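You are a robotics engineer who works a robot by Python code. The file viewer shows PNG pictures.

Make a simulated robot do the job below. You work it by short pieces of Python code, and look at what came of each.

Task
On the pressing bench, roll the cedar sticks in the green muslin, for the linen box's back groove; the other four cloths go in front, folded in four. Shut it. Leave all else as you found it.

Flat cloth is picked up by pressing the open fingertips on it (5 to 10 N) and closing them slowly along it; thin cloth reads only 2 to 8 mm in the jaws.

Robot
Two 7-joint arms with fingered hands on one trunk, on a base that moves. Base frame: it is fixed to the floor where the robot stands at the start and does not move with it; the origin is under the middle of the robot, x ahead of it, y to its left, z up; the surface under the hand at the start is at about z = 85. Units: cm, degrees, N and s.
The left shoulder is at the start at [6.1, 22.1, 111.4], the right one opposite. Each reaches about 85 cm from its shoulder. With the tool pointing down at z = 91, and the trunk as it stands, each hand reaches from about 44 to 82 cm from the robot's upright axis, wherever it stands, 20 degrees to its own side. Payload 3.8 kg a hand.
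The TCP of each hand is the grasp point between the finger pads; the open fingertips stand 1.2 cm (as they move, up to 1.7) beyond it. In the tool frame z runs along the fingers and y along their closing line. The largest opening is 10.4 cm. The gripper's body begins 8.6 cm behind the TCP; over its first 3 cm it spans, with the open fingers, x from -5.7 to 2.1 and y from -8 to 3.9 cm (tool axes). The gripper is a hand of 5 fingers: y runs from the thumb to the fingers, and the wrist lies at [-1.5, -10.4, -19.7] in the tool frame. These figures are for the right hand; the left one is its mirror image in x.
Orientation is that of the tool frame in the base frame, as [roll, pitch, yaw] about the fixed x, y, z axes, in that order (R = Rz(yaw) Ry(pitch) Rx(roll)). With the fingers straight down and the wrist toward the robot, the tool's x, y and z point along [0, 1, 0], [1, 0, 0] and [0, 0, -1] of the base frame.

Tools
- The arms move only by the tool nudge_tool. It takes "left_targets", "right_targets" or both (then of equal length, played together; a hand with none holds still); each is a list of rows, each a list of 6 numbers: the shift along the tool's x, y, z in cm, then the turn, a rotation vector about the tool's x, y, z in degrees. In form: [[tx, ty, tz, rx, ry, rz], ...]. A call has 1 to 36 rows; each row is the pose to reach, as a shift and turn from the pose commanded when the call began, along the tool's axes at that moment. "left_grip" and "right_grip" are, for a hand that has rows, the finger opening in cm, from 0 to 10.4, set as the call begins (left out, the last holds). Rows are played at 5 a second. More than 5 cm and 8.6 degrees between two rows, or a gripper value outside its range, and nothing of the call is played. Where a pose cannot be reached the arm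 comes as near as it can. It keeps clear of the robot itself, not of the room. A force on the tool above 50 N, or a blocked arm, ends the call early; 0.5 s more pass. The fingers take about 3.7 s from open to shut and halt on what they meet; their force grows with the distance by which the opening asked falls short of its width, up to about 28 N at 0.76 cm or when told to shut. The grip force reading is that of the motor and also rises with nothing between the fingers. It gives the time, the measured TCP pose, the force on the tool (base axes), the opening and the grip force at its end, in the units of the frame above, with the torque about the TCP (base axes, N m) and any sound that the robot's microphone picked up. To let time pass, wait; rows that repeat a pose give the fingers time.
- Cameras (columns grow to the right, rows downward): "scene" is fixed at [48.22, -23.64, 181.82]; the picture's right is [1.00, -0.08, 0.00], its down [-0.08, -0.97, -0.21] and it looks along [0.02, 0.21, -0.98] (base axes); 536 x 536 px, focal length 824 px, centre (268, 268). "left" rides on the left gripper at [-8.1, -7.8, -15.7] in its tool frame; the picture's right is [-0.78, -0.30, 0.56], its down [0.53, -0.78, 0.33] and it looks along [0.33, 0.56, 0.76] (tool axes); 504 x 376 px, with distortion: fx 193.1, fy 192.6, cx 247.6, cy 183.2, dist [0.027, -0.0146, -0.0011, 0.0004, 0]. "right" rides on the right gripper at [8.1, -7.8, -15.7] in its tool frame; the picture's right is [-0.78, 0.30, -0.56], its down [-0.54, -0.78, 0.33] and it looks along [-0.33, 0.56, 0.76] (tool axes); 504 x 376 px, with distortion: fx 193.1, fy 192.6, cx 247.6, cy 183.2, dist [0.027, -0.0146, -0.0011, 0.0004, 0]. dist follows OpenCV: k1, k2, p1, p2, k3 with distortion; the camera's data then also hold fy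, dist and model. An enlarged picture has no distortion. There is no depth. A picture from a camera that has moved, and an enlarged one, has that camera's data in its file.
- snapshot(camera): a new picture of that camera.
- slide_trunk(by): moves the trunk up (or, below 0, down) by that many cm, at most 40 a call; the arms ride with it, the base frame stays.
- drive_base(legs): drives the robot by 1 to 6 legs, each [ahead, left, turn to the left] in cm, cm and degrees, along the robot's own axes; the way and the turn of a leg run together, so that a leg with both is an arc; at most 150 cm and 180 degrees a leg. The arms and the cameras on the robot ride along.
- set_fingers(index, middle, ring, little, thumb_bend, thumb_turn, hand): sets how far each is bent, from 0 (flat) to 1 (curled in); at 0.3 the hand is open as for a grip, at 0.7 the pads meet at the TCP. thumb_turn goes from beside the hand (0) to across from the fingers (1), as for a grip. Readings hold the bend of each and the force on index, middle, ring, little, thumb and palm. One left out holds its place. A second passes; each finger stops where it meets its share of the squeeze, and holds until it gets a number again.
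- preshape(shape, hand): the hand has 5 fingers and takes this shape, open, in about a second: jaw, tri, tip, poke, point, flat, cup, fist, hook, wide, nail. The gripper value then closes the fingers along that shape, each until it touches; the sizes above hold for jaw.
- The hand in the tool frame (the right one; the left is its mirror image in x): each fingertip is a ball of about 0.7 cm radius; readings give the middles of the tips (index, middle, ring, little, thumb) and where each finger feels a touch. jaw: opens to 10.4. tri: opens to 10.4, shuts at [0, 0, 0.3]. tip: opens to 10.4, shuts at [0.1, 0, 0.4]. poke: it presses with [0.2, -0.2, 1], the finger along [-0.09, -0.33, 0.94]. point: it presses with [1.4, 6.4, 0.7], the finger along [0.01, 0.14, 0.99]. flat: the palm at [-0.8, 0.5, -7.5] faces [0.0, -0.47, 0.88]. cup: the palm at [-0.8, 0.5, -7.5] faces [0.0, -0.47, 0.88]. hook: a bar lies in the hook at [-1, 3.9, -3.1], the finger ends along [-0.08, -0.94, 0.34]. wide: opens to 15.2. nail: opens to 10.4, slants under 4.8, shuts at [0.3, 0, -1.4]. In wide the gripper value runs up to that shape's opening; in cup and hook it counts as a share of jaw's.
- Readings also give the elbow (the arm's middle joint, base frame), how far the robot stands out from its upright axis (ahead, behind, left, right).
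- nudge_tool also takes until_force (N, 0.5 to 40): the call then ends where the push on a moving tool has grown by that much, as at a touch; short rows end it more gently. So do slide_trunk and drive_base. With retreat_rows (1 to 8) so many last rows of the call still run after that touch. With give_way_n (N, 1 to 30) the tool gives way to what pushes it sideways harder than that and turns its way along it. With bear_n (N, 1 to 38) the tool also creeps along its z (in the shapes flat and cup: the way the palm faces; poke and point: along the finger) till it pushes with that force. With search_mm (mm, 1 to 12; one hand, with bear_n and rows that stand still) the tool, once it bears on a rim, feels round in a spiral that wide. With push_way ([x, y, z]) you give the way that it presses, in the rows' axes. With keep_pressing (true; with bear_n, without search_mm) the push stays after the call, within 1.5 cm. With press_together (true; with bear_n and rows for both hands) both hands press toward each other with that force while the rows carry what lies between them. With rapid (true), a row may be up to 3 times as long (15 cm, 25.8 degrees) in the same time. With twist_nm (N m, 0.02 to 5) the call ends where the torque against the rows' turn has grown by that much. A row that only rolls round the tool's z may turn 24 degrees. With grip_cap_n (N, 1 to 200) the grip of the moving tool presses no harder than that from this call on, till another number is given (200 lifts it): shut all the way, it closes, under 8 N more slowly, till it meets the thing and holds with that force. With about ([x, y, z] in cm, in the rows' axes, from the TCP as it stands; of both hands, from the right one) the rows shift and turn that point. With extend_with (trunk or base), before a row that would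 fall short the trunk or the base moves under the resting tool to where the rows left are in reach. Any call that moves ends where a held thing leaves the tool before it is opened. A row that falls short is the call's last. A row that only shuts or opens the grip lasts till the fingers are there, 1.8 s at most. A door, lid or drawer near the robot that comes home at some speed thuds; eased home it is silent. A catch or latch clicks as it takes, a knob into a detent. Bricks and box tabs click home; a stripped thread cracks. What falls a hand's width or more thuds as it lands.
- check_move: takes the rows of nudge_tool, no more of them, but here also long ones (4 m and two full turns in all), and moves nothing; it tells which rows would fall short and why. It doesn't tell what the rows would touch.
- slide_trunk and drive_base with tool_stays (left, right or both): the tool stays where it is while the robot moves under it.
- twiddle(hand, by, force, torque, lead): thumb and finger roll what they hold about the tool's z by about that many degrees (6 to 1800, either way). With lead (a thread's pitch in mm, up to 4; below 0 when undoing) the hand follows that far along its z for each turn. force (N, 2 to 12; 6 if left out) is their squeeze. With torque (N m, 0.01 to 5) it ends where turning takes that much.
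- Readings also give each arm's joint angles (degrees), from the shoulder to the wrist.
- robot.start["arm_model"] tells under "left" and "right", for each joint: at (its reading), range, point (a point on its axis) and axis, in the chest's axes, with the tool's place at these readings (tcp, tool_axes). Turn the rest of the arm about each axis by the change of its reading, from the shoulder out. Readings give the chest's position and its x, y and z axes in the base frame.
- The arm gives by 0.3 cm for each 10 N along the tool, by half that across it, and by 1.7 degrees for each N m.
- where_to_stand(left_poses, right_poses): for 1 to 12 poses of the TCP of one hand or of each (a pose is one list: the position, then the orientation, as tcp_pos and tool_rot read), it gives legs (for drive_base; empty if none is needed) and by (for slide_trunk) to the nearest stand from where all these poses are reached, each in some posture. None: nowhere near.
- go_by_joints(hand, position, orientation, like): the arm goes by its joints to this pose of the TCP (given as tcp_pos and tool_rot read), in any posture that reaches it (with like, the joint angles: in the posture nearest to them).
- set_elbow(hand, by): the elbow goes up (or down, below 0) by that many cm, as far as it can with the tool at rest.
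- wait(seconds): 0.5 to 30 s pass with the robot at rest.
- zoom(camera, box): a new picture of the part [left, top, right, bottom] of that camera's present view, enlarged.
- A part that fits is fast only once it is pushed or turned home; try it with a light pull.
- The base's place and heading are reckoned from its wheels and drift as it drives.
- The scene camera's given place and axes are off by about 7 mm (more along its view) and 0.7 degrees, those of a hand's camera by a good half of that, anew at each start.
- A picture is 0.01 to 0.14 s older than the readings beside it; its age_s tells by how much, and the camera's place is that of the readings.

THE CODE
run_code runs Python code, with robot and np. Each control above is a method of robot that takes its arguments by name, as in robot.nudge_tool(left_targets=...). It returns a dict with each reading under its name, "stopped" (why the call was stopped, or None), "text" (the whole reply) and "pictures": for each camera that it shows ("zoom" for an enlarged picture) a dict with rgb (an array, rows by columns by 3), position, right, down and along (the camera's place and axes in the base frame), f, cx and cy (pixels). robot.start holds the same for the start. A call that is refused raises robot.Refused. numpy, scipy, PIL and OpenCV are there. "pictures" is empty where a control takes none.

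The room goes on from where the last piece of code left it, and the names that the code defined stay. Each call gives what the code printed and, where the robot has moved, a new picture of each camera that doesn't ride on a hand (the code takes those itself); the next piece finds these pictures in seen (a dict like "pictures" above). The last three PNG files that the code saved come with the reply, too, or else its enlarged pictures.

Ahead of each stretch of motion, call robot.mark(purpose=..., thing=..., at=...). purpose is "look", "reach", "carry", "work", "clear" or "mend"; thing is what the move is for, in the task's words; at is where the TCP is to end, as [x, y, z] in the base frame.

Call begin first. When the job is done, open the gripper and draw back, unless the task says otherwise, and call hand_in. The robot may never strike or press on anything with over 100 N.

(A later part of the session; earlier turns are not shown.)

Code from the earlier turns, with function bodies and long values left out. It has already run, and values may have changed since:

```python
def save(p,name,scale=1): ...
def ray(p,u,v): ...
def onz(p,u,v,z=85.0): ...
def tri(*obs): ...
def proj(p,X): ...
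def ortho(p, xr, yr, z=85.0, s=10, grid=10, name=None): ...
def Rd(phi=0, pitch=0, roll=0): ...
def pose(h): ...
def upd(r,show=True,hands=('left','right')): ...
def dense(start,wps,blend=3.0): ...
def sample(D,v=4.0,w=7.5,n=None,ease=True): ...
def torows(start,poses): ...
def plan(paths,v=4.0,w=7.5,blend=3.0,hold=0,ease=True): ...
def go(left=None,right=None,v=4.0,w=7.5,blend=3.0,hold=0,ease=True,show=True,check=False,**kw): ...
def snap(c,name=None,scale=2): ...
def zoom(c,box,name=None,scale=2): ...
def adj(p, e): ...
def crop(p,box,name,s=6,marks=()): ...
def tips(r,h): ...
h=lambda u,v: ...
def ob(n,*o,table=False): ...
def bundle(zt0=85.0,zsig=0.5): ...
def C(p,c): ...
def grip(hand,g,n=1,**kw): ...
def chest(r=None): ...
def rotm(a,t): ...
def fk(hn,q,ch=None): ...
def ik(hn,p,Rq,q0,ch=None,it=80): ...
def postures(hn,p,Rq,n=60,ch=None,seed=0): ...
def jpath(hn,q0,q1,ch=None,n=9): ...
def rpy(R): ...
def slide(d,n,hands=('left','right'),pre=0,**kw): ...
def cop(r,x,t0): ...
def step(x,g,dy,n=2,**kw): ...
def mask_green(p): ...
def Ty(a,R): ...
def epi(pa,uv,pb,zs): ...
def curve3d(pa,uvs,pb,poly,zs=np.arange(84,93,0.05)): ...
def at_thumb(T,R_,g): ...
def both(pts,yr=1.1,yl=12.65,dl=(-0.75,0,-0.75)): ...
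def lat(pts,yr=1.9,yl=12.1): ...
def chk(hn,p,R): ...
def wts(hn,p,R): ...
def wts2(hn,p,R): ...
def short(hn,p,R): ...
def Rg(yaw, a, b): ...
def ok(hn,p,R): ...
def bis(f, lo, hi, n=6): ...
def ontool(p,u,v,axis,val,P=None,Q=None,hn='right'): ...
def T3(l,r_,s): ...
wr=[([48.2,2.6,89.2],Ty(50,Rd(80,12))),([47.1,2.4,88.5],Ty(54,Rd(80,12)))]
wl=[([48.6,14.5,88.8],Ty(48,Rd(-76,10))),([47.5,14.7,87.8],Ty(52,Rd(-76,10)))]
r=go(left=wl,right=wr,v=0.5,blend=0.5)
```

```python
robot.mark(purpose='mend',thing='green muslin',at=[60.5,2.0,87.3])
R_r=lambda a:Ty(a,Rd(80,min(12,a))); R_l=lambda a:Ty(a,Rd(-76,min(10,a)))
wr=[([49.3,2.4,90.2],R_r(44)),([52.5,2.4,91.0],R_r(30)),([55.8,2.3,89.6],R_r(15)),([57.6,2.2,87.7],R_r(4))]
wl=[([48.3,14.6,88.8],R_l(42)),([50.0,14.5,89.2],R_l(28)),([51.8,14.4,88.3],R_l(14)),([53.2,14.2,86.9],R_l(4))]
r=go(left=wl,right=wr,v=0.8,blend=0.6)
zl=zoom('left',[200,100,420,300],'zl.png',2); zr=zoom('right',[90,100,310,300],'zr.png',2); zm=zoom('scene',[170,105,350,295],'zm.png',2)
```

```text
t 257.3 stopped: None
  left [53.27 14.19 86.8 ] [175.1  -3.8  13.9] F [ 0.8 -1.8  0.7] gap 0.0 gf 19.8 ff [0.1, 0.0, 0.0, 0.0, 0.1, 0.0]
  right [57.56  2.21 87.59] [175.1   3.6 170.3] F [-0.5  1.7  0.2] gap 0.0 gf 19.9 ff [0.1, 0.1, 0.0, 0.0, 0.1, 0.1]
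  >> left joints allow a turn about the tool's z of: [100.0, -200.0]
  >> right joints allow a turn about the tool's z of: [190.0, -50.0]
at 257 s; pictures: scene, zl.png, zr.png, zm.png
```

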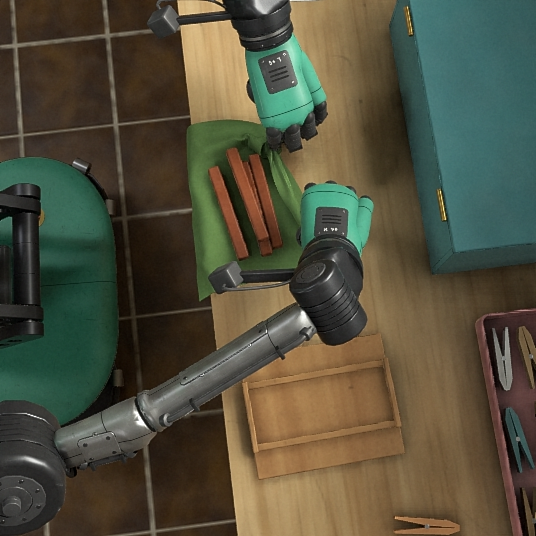

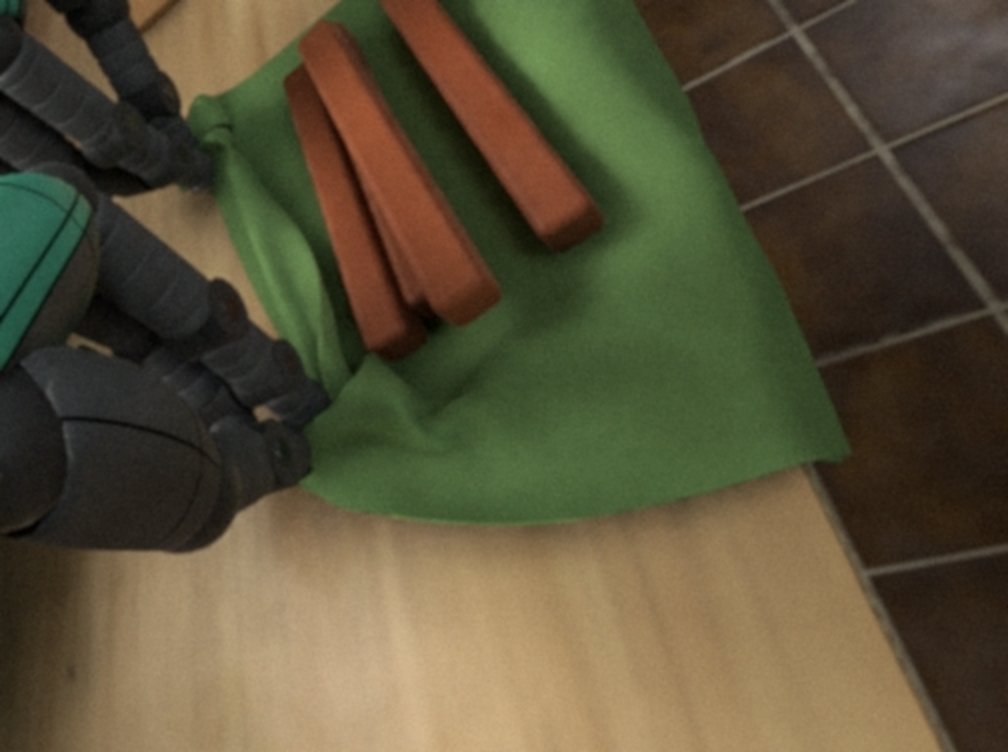

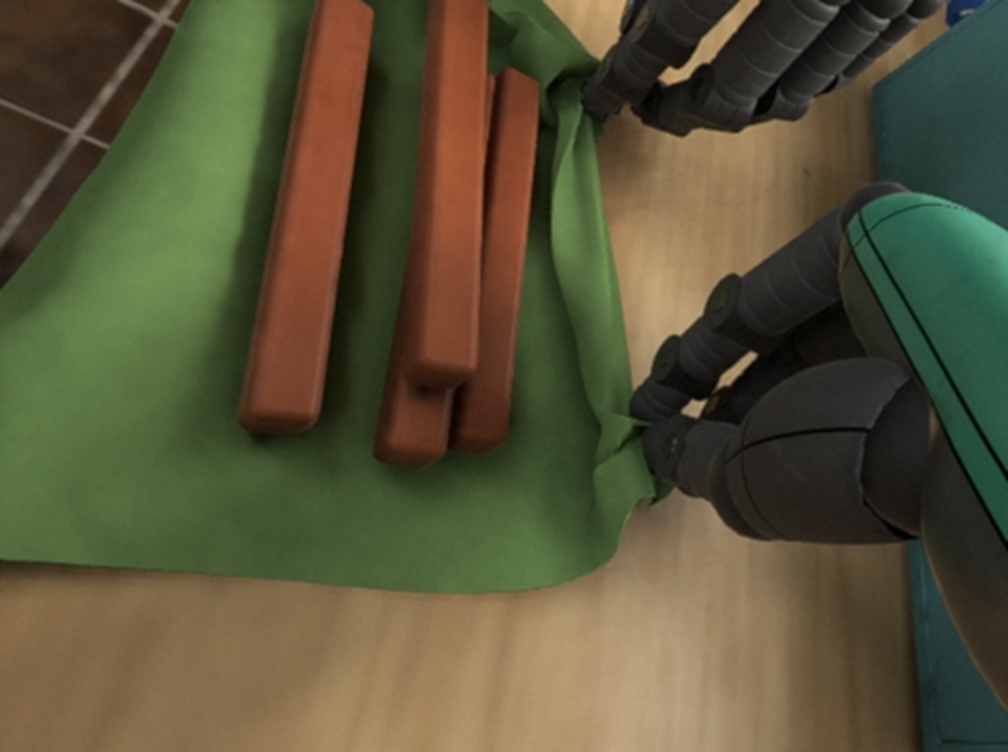

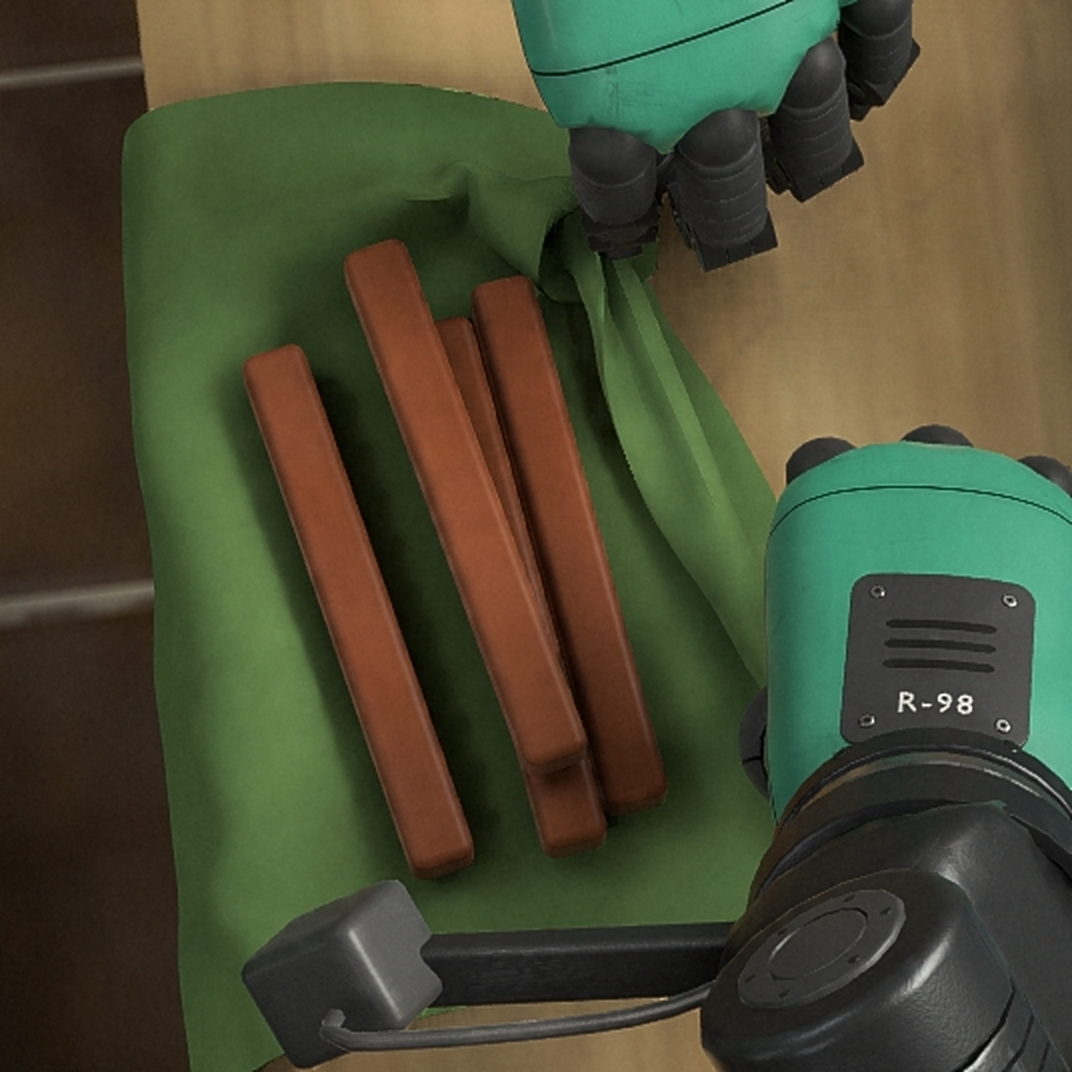

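```python
r=go(left=[([57.7,14.0,86.7],R_l(0))],right=[([61.2,2.2,87.3],R_r(0))],v=0.45)
zl=zoom('left',[220,90,480,310],'zl.png',2); zr=zoom('right',[30,90,290,310],'zr.png',2); zm=zoom('scene',[170,105,360,305],'zm.png',2)
```

```text
t 260.1 stopped: None
  left [57.64 13.99 86.76] [179.9   0.1  14.3] F [-0.1 -1.2  0.7] gap 0.0 gf 19.9 ff [0.0, 0.0, 0.0, 0.0, 0.0, 0.1]
  right [61.2   2.19 87.27] [179.9   0.  170. ] F [-0.3  0.7 -0.3] gap 0.0 gf 19.8 ff [0.0, 0.1, 0.1, 0.0, 0.0, 0.0]
  >> left joints allow a turn about the tool's z of: [40.0, -160.0]
  >> right joints allow a turn about the tool's z of: [170.0, -20.0]
at 260 s; pictures: scene, zl.png, zr.png, zm.png
```

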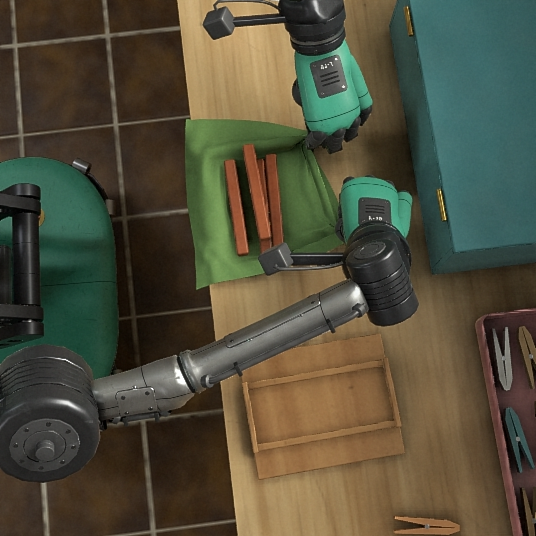

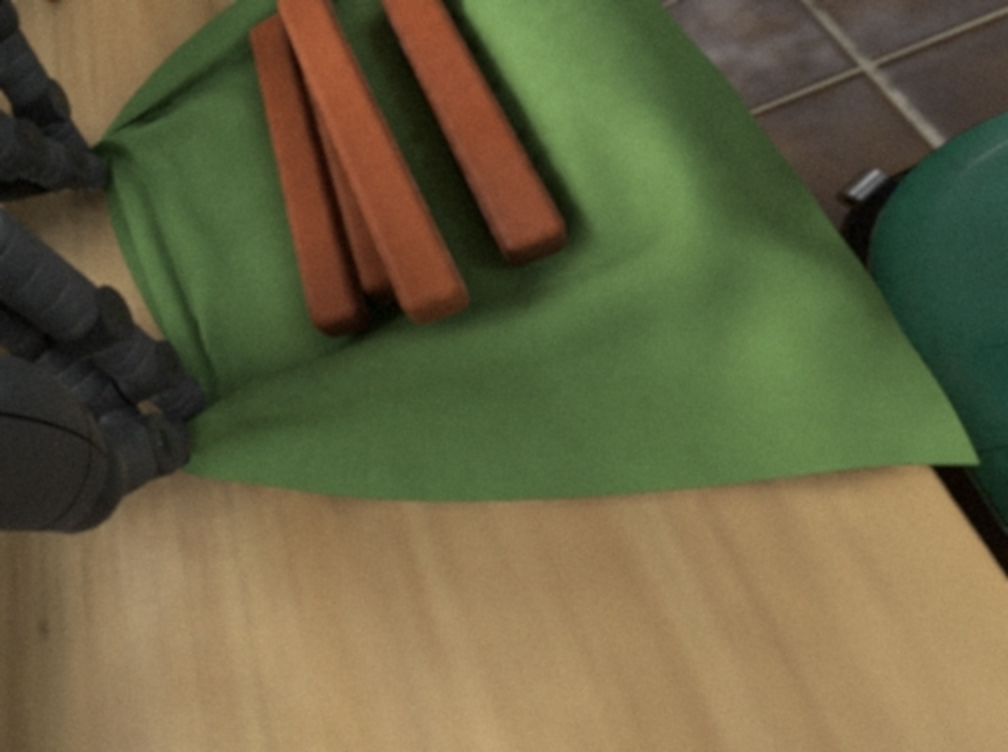

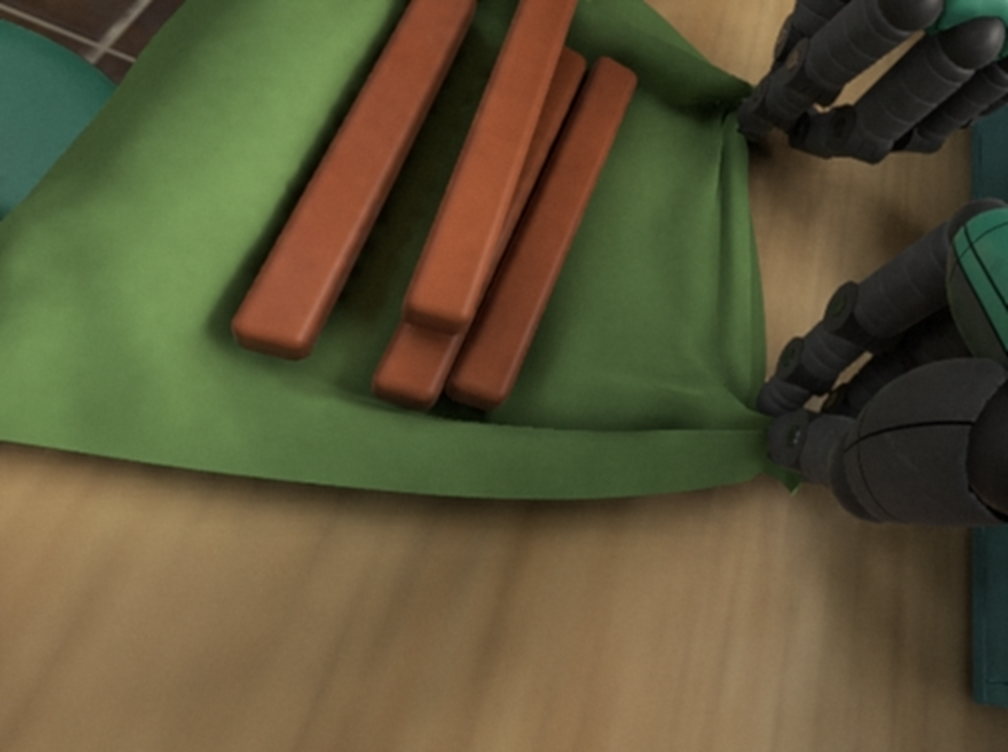

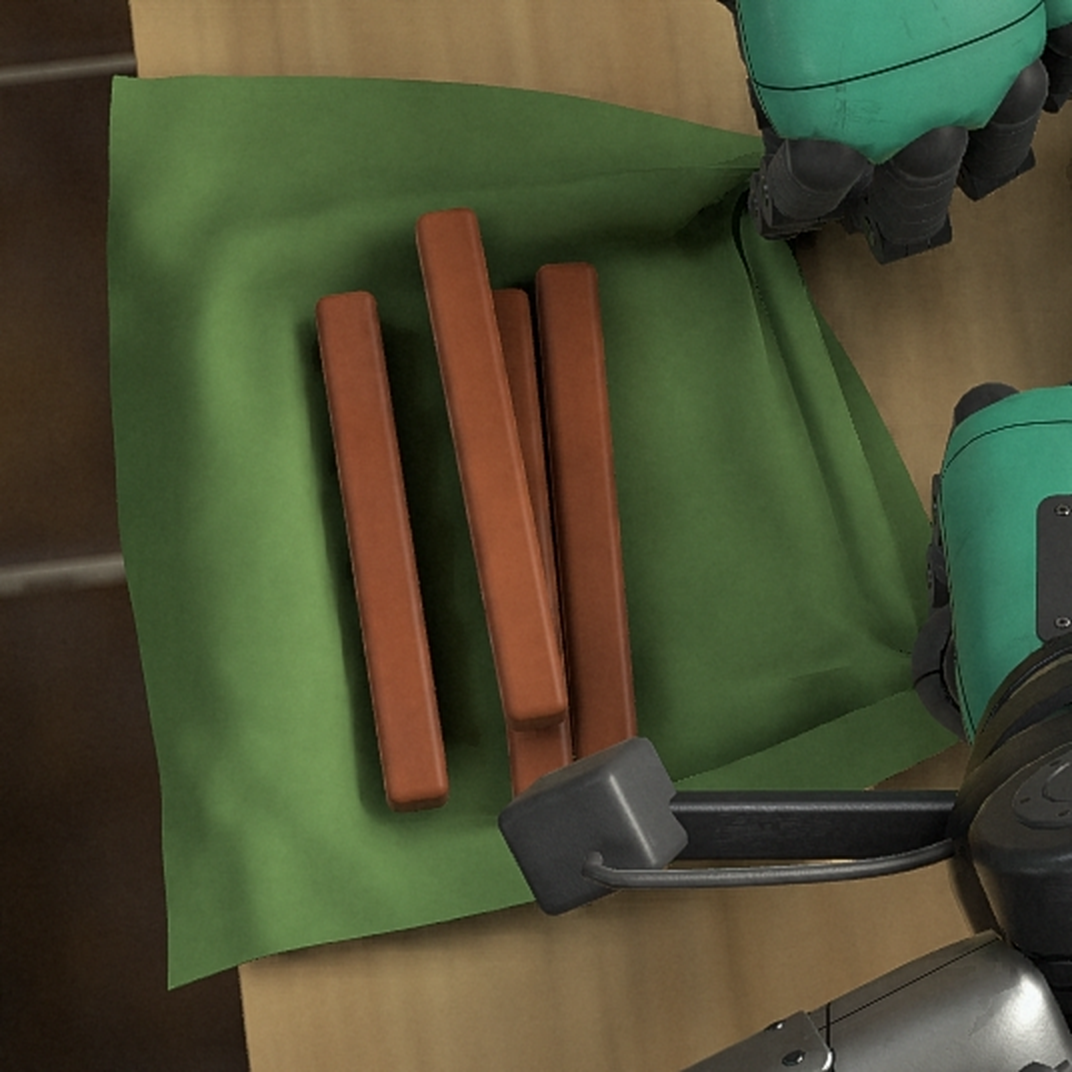

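```python
zl=zoom('left',[215,170,315,260],'zl.png',2); zr=zoom('right',[215,100,295,180],'zr.png',2); zm=zoom('scene',[285,120,355,230],'zm.png',2)
```

```text
at 260 s; pictures: zl.png, zr.png, zm.png
```

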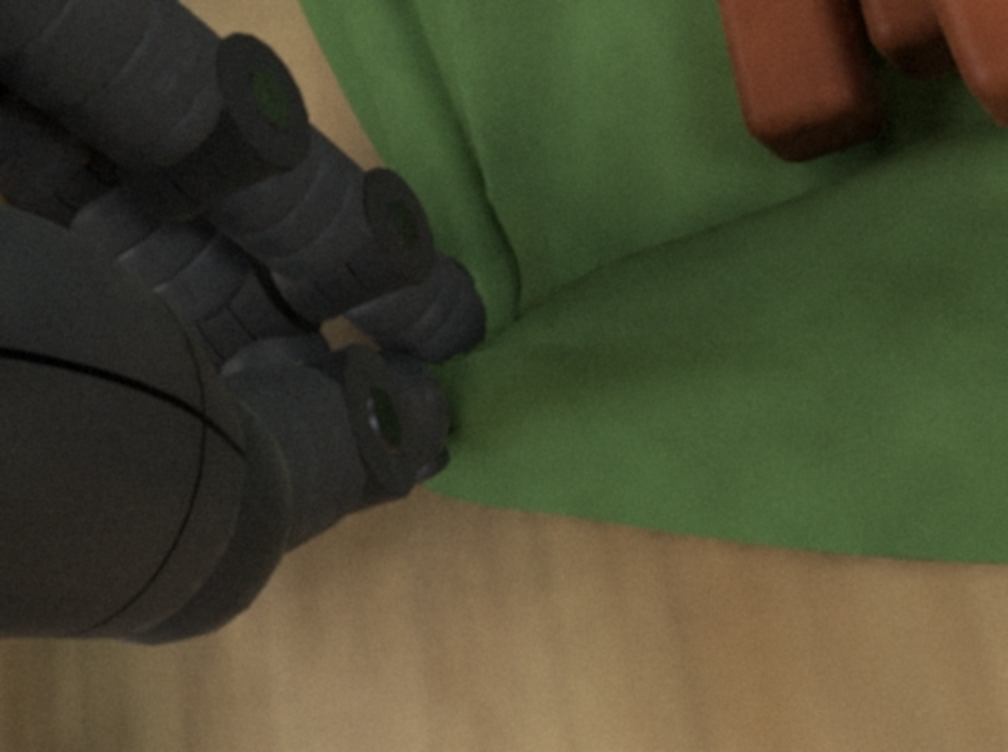

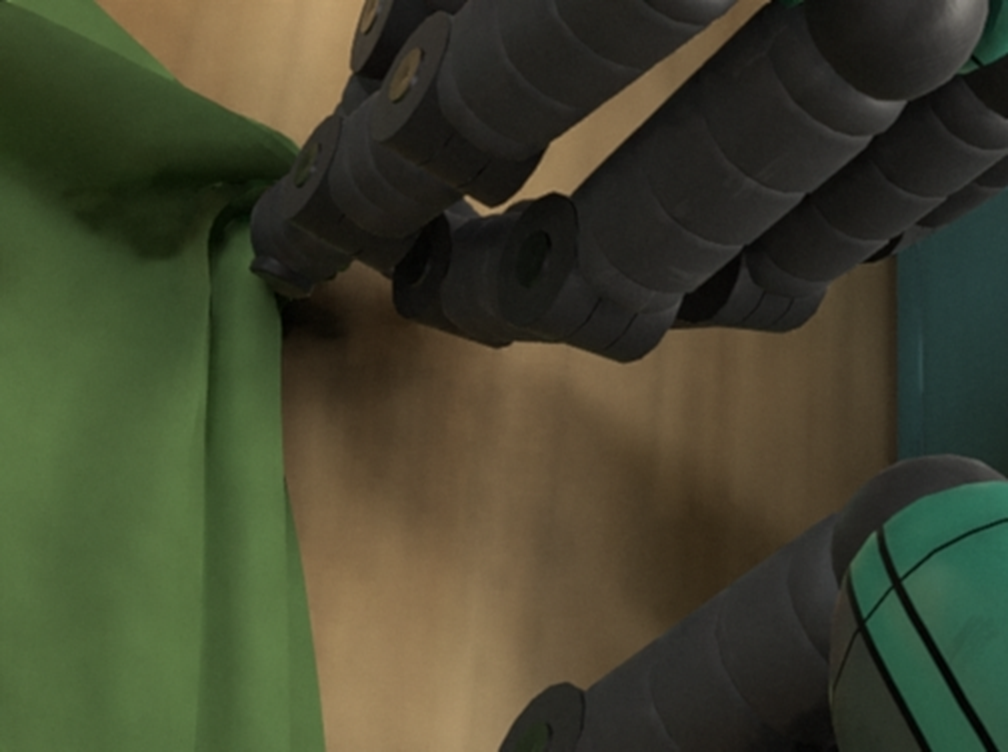

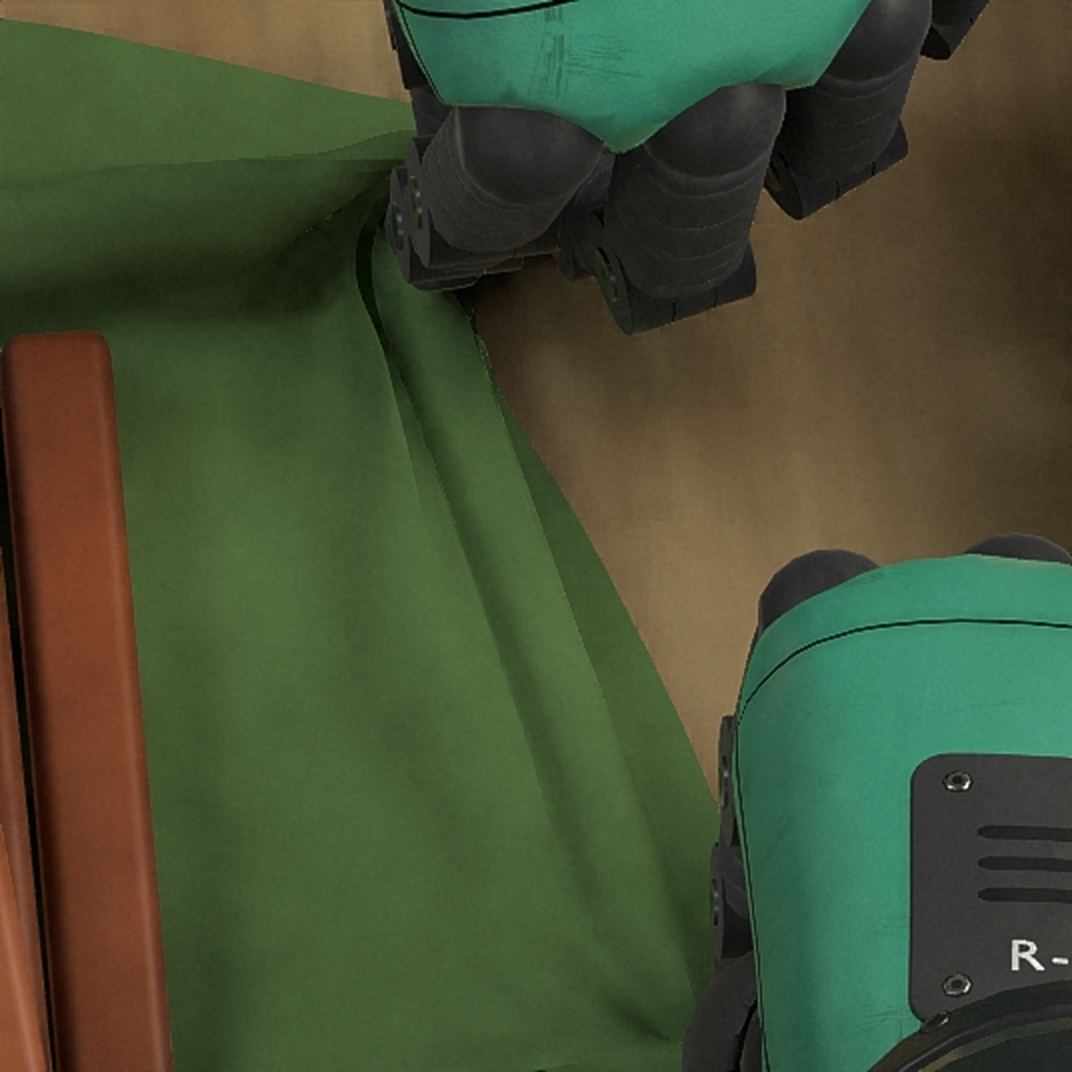

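```python
r=go(left=[([56.7,14.0,89.6],Ty(6,Rd(-76,4)))],right=[([60.2,2.3,89.6],Ty(6,Rd(80,4)))],v=0.6)
zr=zoom('right',[170,90,300,220],'zr.png',2); zl=zoom('left',[200,120,380,280],'zl.png',2)
```

```text
t 261.9 stopped: None
  left [56.66 14.01 89.56] [174.9  -5.9  13.9] F [ 0.4 -0.5 -0.3] gap 0.0 gf 20.0 ff [0.0, 0.0, 0.0, 0.0, 0.0, 0.0]
  right [60.27  2.31 89.62] [175.3   5.9 169.6] F [0.  0.4 0. ] gap 0.0 gf 19.7 ff [0.0, 0.0, 0.0, 0.0, 0.1, 0.1]
  >> left joints allow a turn about the tool's z of: [70.0, -200.0]
  >> right joints allow a turn about the tool's z of: [200.0, -40.0]
at 262 s; pictures: scene, zr.png, zl.png
```

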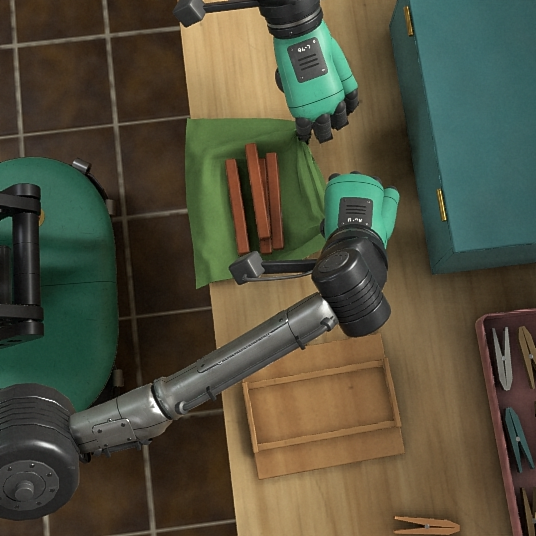

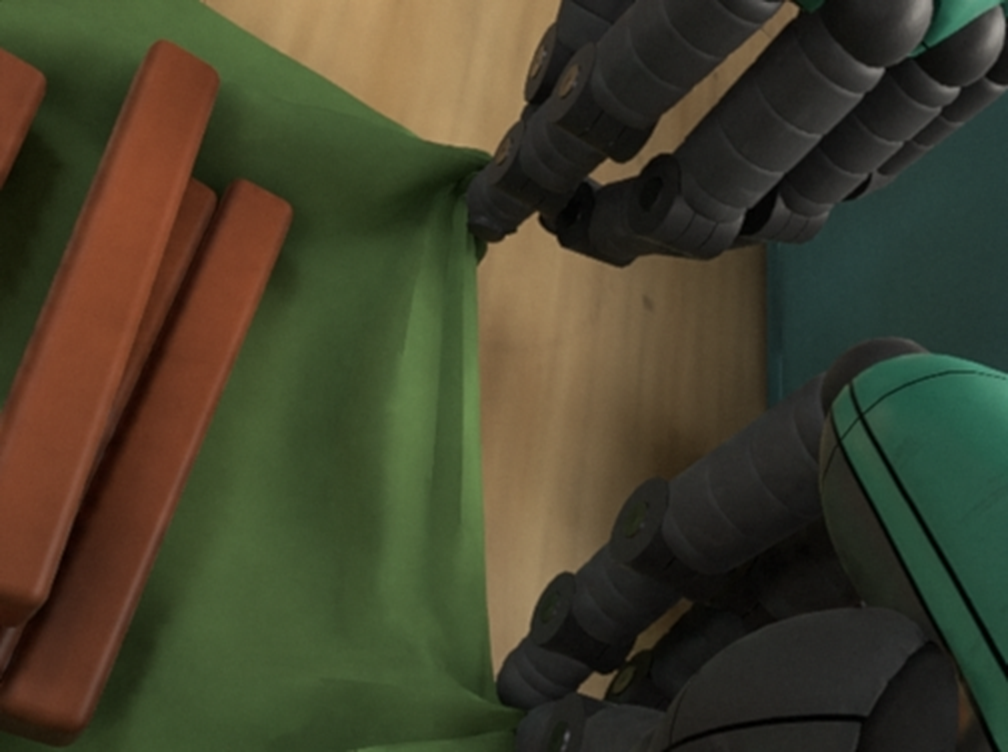

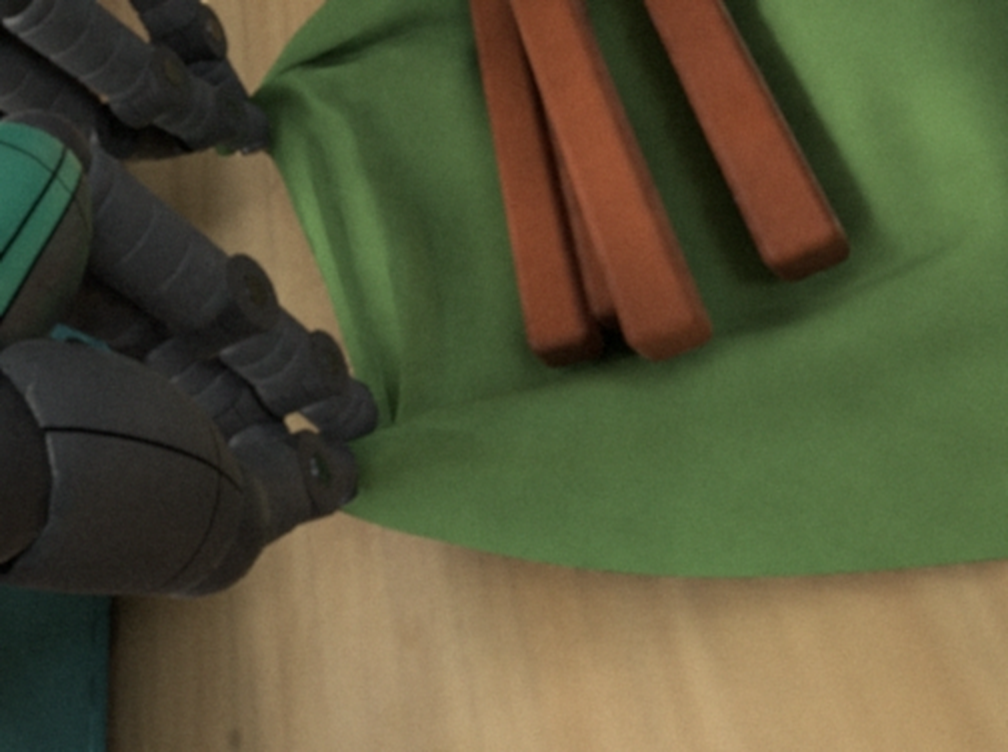

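```python
r=go(left=[([56.6,14.1,88.6],Ty(6,Rd(-76,4))),([55.0,13.6,87.3],Ty(10,Rd(-76,4)))],right=[([60.3,2.2,88.6],Ty(6,Rd(80,4))),([59.4,2.0,87.4],Ty(6,Rd(80,4)))],v=0.6,blend=0.4)
zr=zoom('right',[170,90,300,220],'zr.png',2)
robot.mark(purpose='clear',thing='green muslin',at=[56,16,93])
r=grip('both',3.6,1)
r=go(left=[([55.3,14.0,89.5],Ty(8,Rd(-74,4))),([53,20,94],Rd(-55,15))],right=[([59.4,1.6,89.6],Ty(6,Rd(78,4))),([55,-5,94],Rd(58,15))],v=2)
zm=zoom('scene',[170,105,370,305],'zm.png',2); pl=snap('left','pl.png'); pr=snap('right','pr.png')
```

```text
t 263.6 stopped: None
  left [55.05 13.62 87.27] [173.3  -9.9  14.2] F [ 0.2 -0.4  0.3] gap 0.0 gf 20.4 ff [0.0, 0.0, 0.1, 0.1, 0.1, 0.0]
  right [59.35  2.06 87.34] [174.9   5.9 170.2] F [0.  0.4 0.2] gap 0.0 gf 19.8 ff [0.0, 0.0, 0.0, 0.0, 0.1, 0.1]
  >> left joints allow a turn about the tool's z of: [130.0, -150.0]
  >> right joints allow a turn about the tool's z of: [200.0, -50.0]
t 264.8 stopped: None
  left [55.04 13.61 87.26] [173.4  -9.8  14. ] F [ 0.1 -0.1  0.4] gap 3.5 gf 0.1 ff [0.1, 0.0, 0.0, 0.1, 0.1, 0.1]
  right [59.36  2.04 87.36] [174.9   5.8 170.2] F [0.1 0.1 0.2] gap 3.7 gf 0.1 ff [0.1, 0.1, 0.1, 0.1, 0.0, 0.0]
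  >> left joints allow a turn about the tool's z of: [130.0, -150.0]
  >> right joints allow a turn about the tool's z of: [200.0, -50.0]
t 266.7 stopped: None
  left [52.97 20.01 94.02] [164.9  -0.1  35. ] F [ 0.  -0.5  0.2] gap 3.5 gf 0.1 ff [0.0, 0.0, 0.0, 0.1, 0.0, 0.1]
  right [54.97 -4.99 93.98] [164.8   0.2 148. ] F [0.2 0.1 0.2] gap 3.72 gf 0.1 ff [0.0, 0.0, 0.0, 0.0, 0.1, 0.0]
  >> left joints allow a turn about the tool's z of: [160.0, -170.0]
  >> right joints allow a turn about the tool's z of: [120.0, -140.0]
at 267 s; pictures: scene, zm.png, pl.png, pr.png
```

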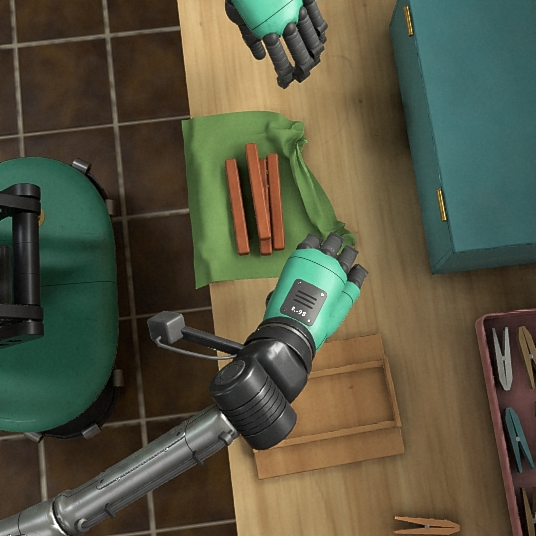

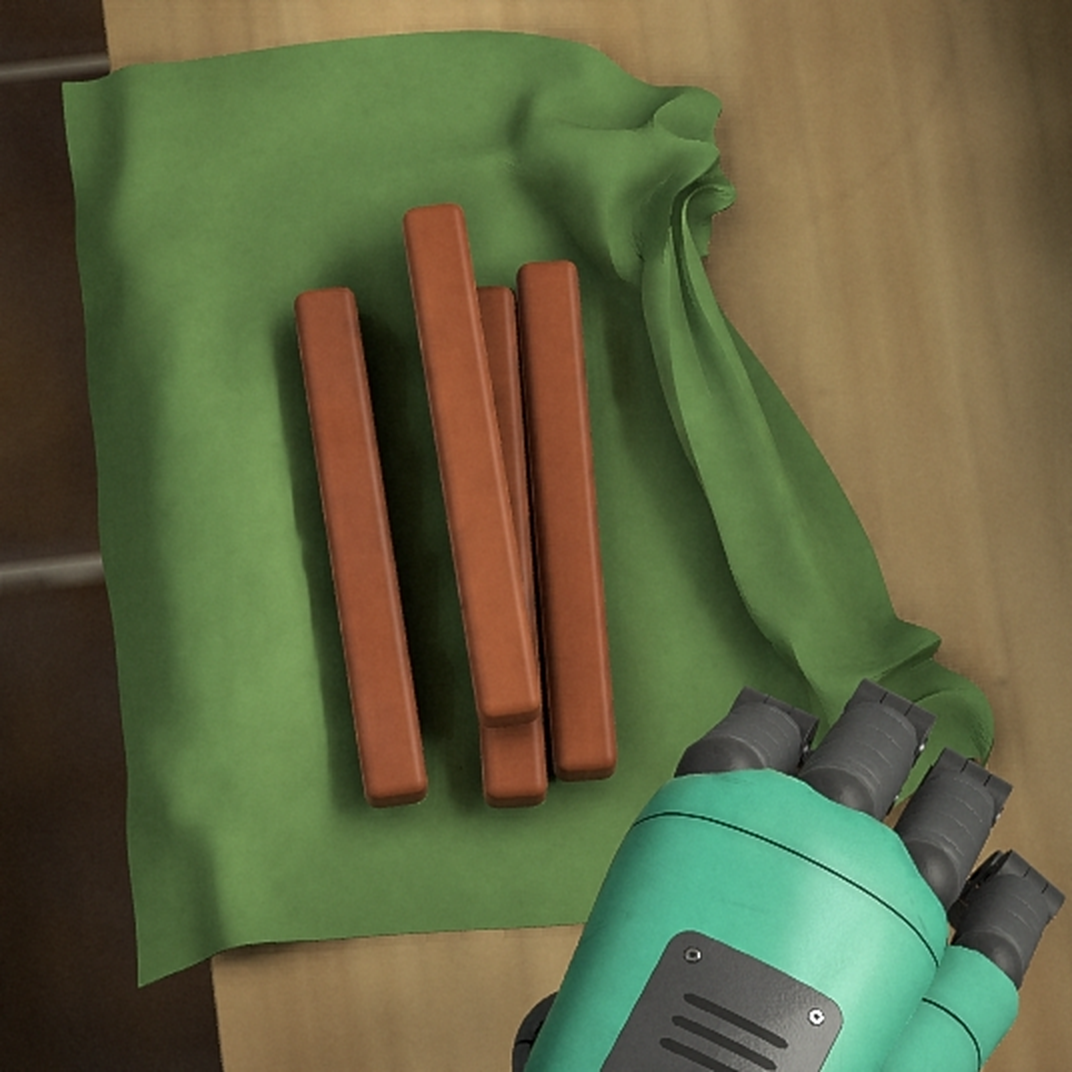

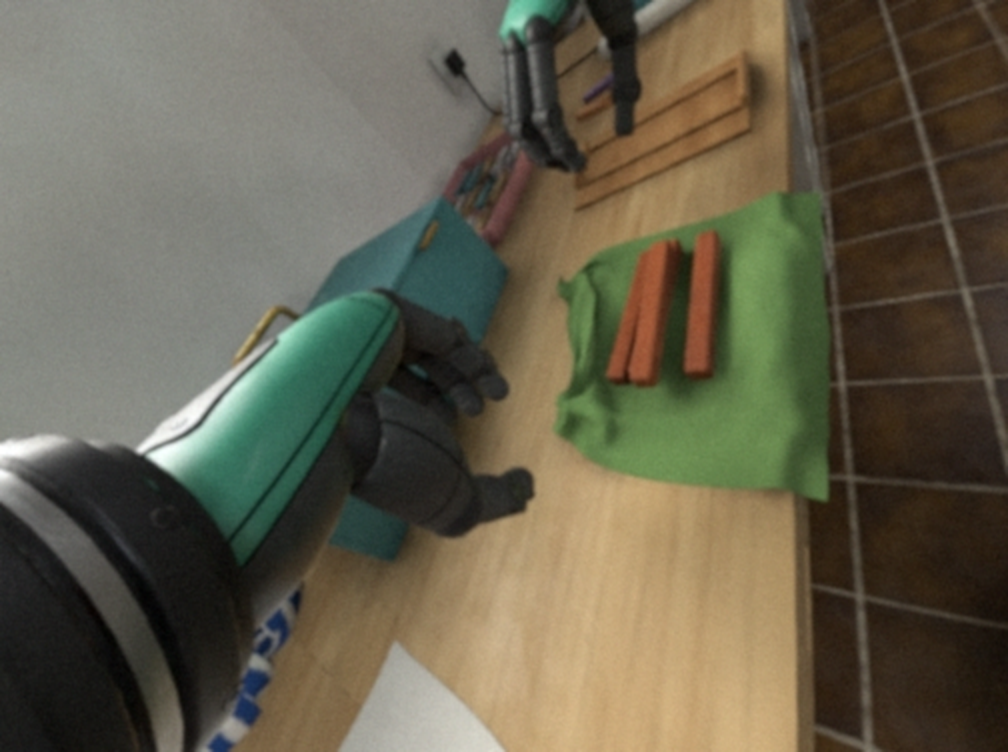

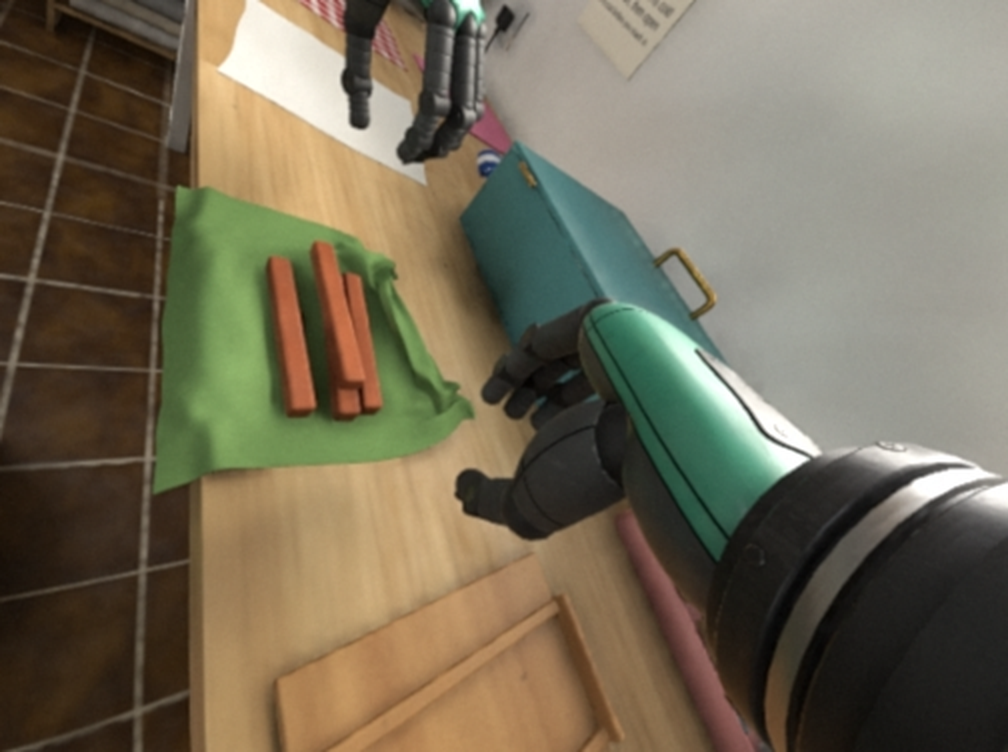

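```python
zm=zoom('scene',[270,110,320,170],'zm.png',2); zl=zoom('left',[268,180,318,235],'zl.png',2); zr=zoom('right',[165,112,210,157],'zr.png',2)
```

```text
at 267 s; pictures: zm.png, zl.png, zr.png
```

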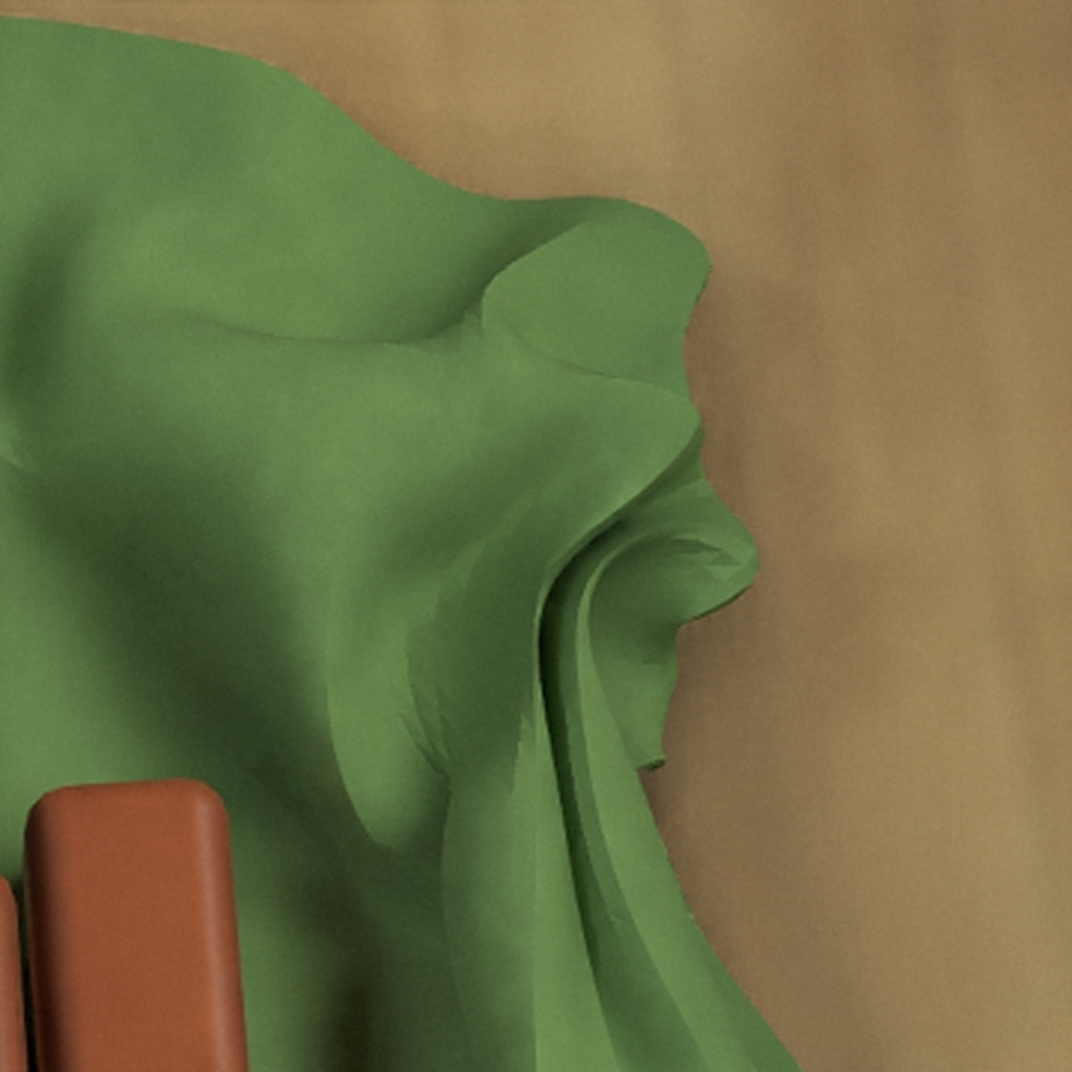

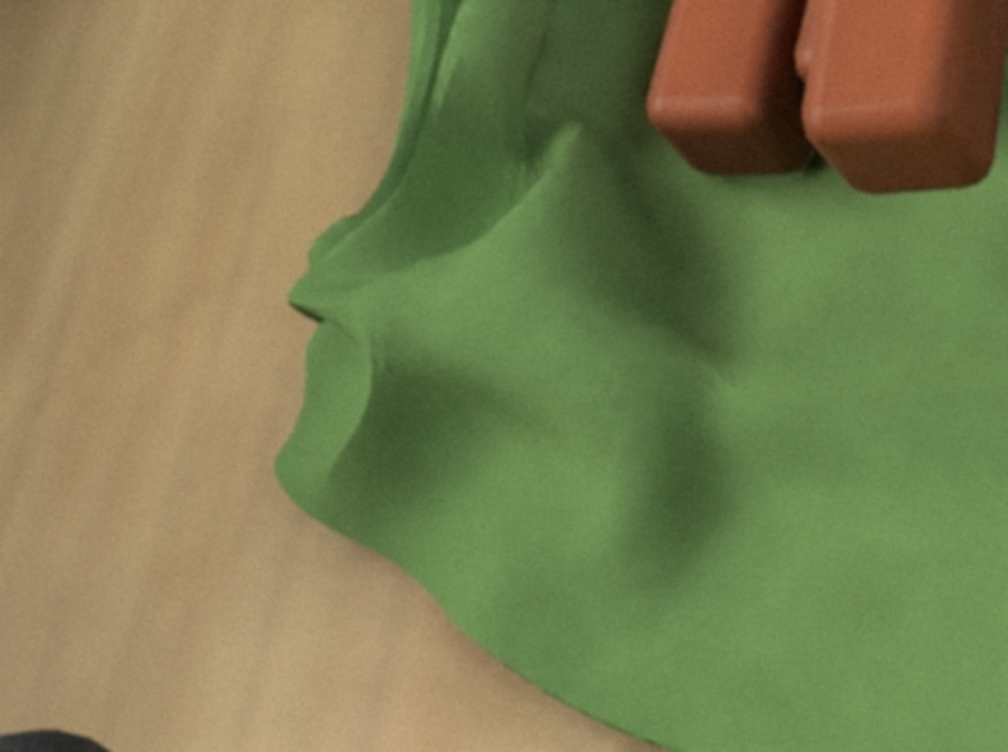

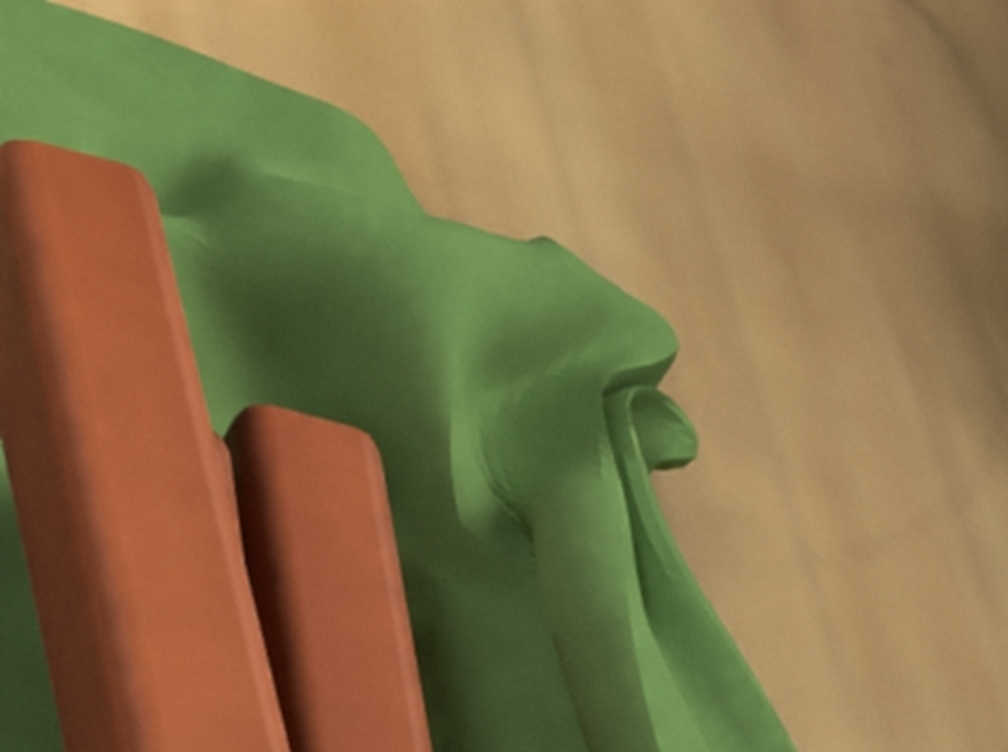

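```python
zm=zoom('scene',[170,105,370,305],'zm.png',2); zl=zoom('left',[320,85,440,260],'zl.png',2); zr=zoom('right',[60,85,200,255],'zr.png',2)
```

```text
at 267 s; pictures: zm.png, zl.png, zr.png
```

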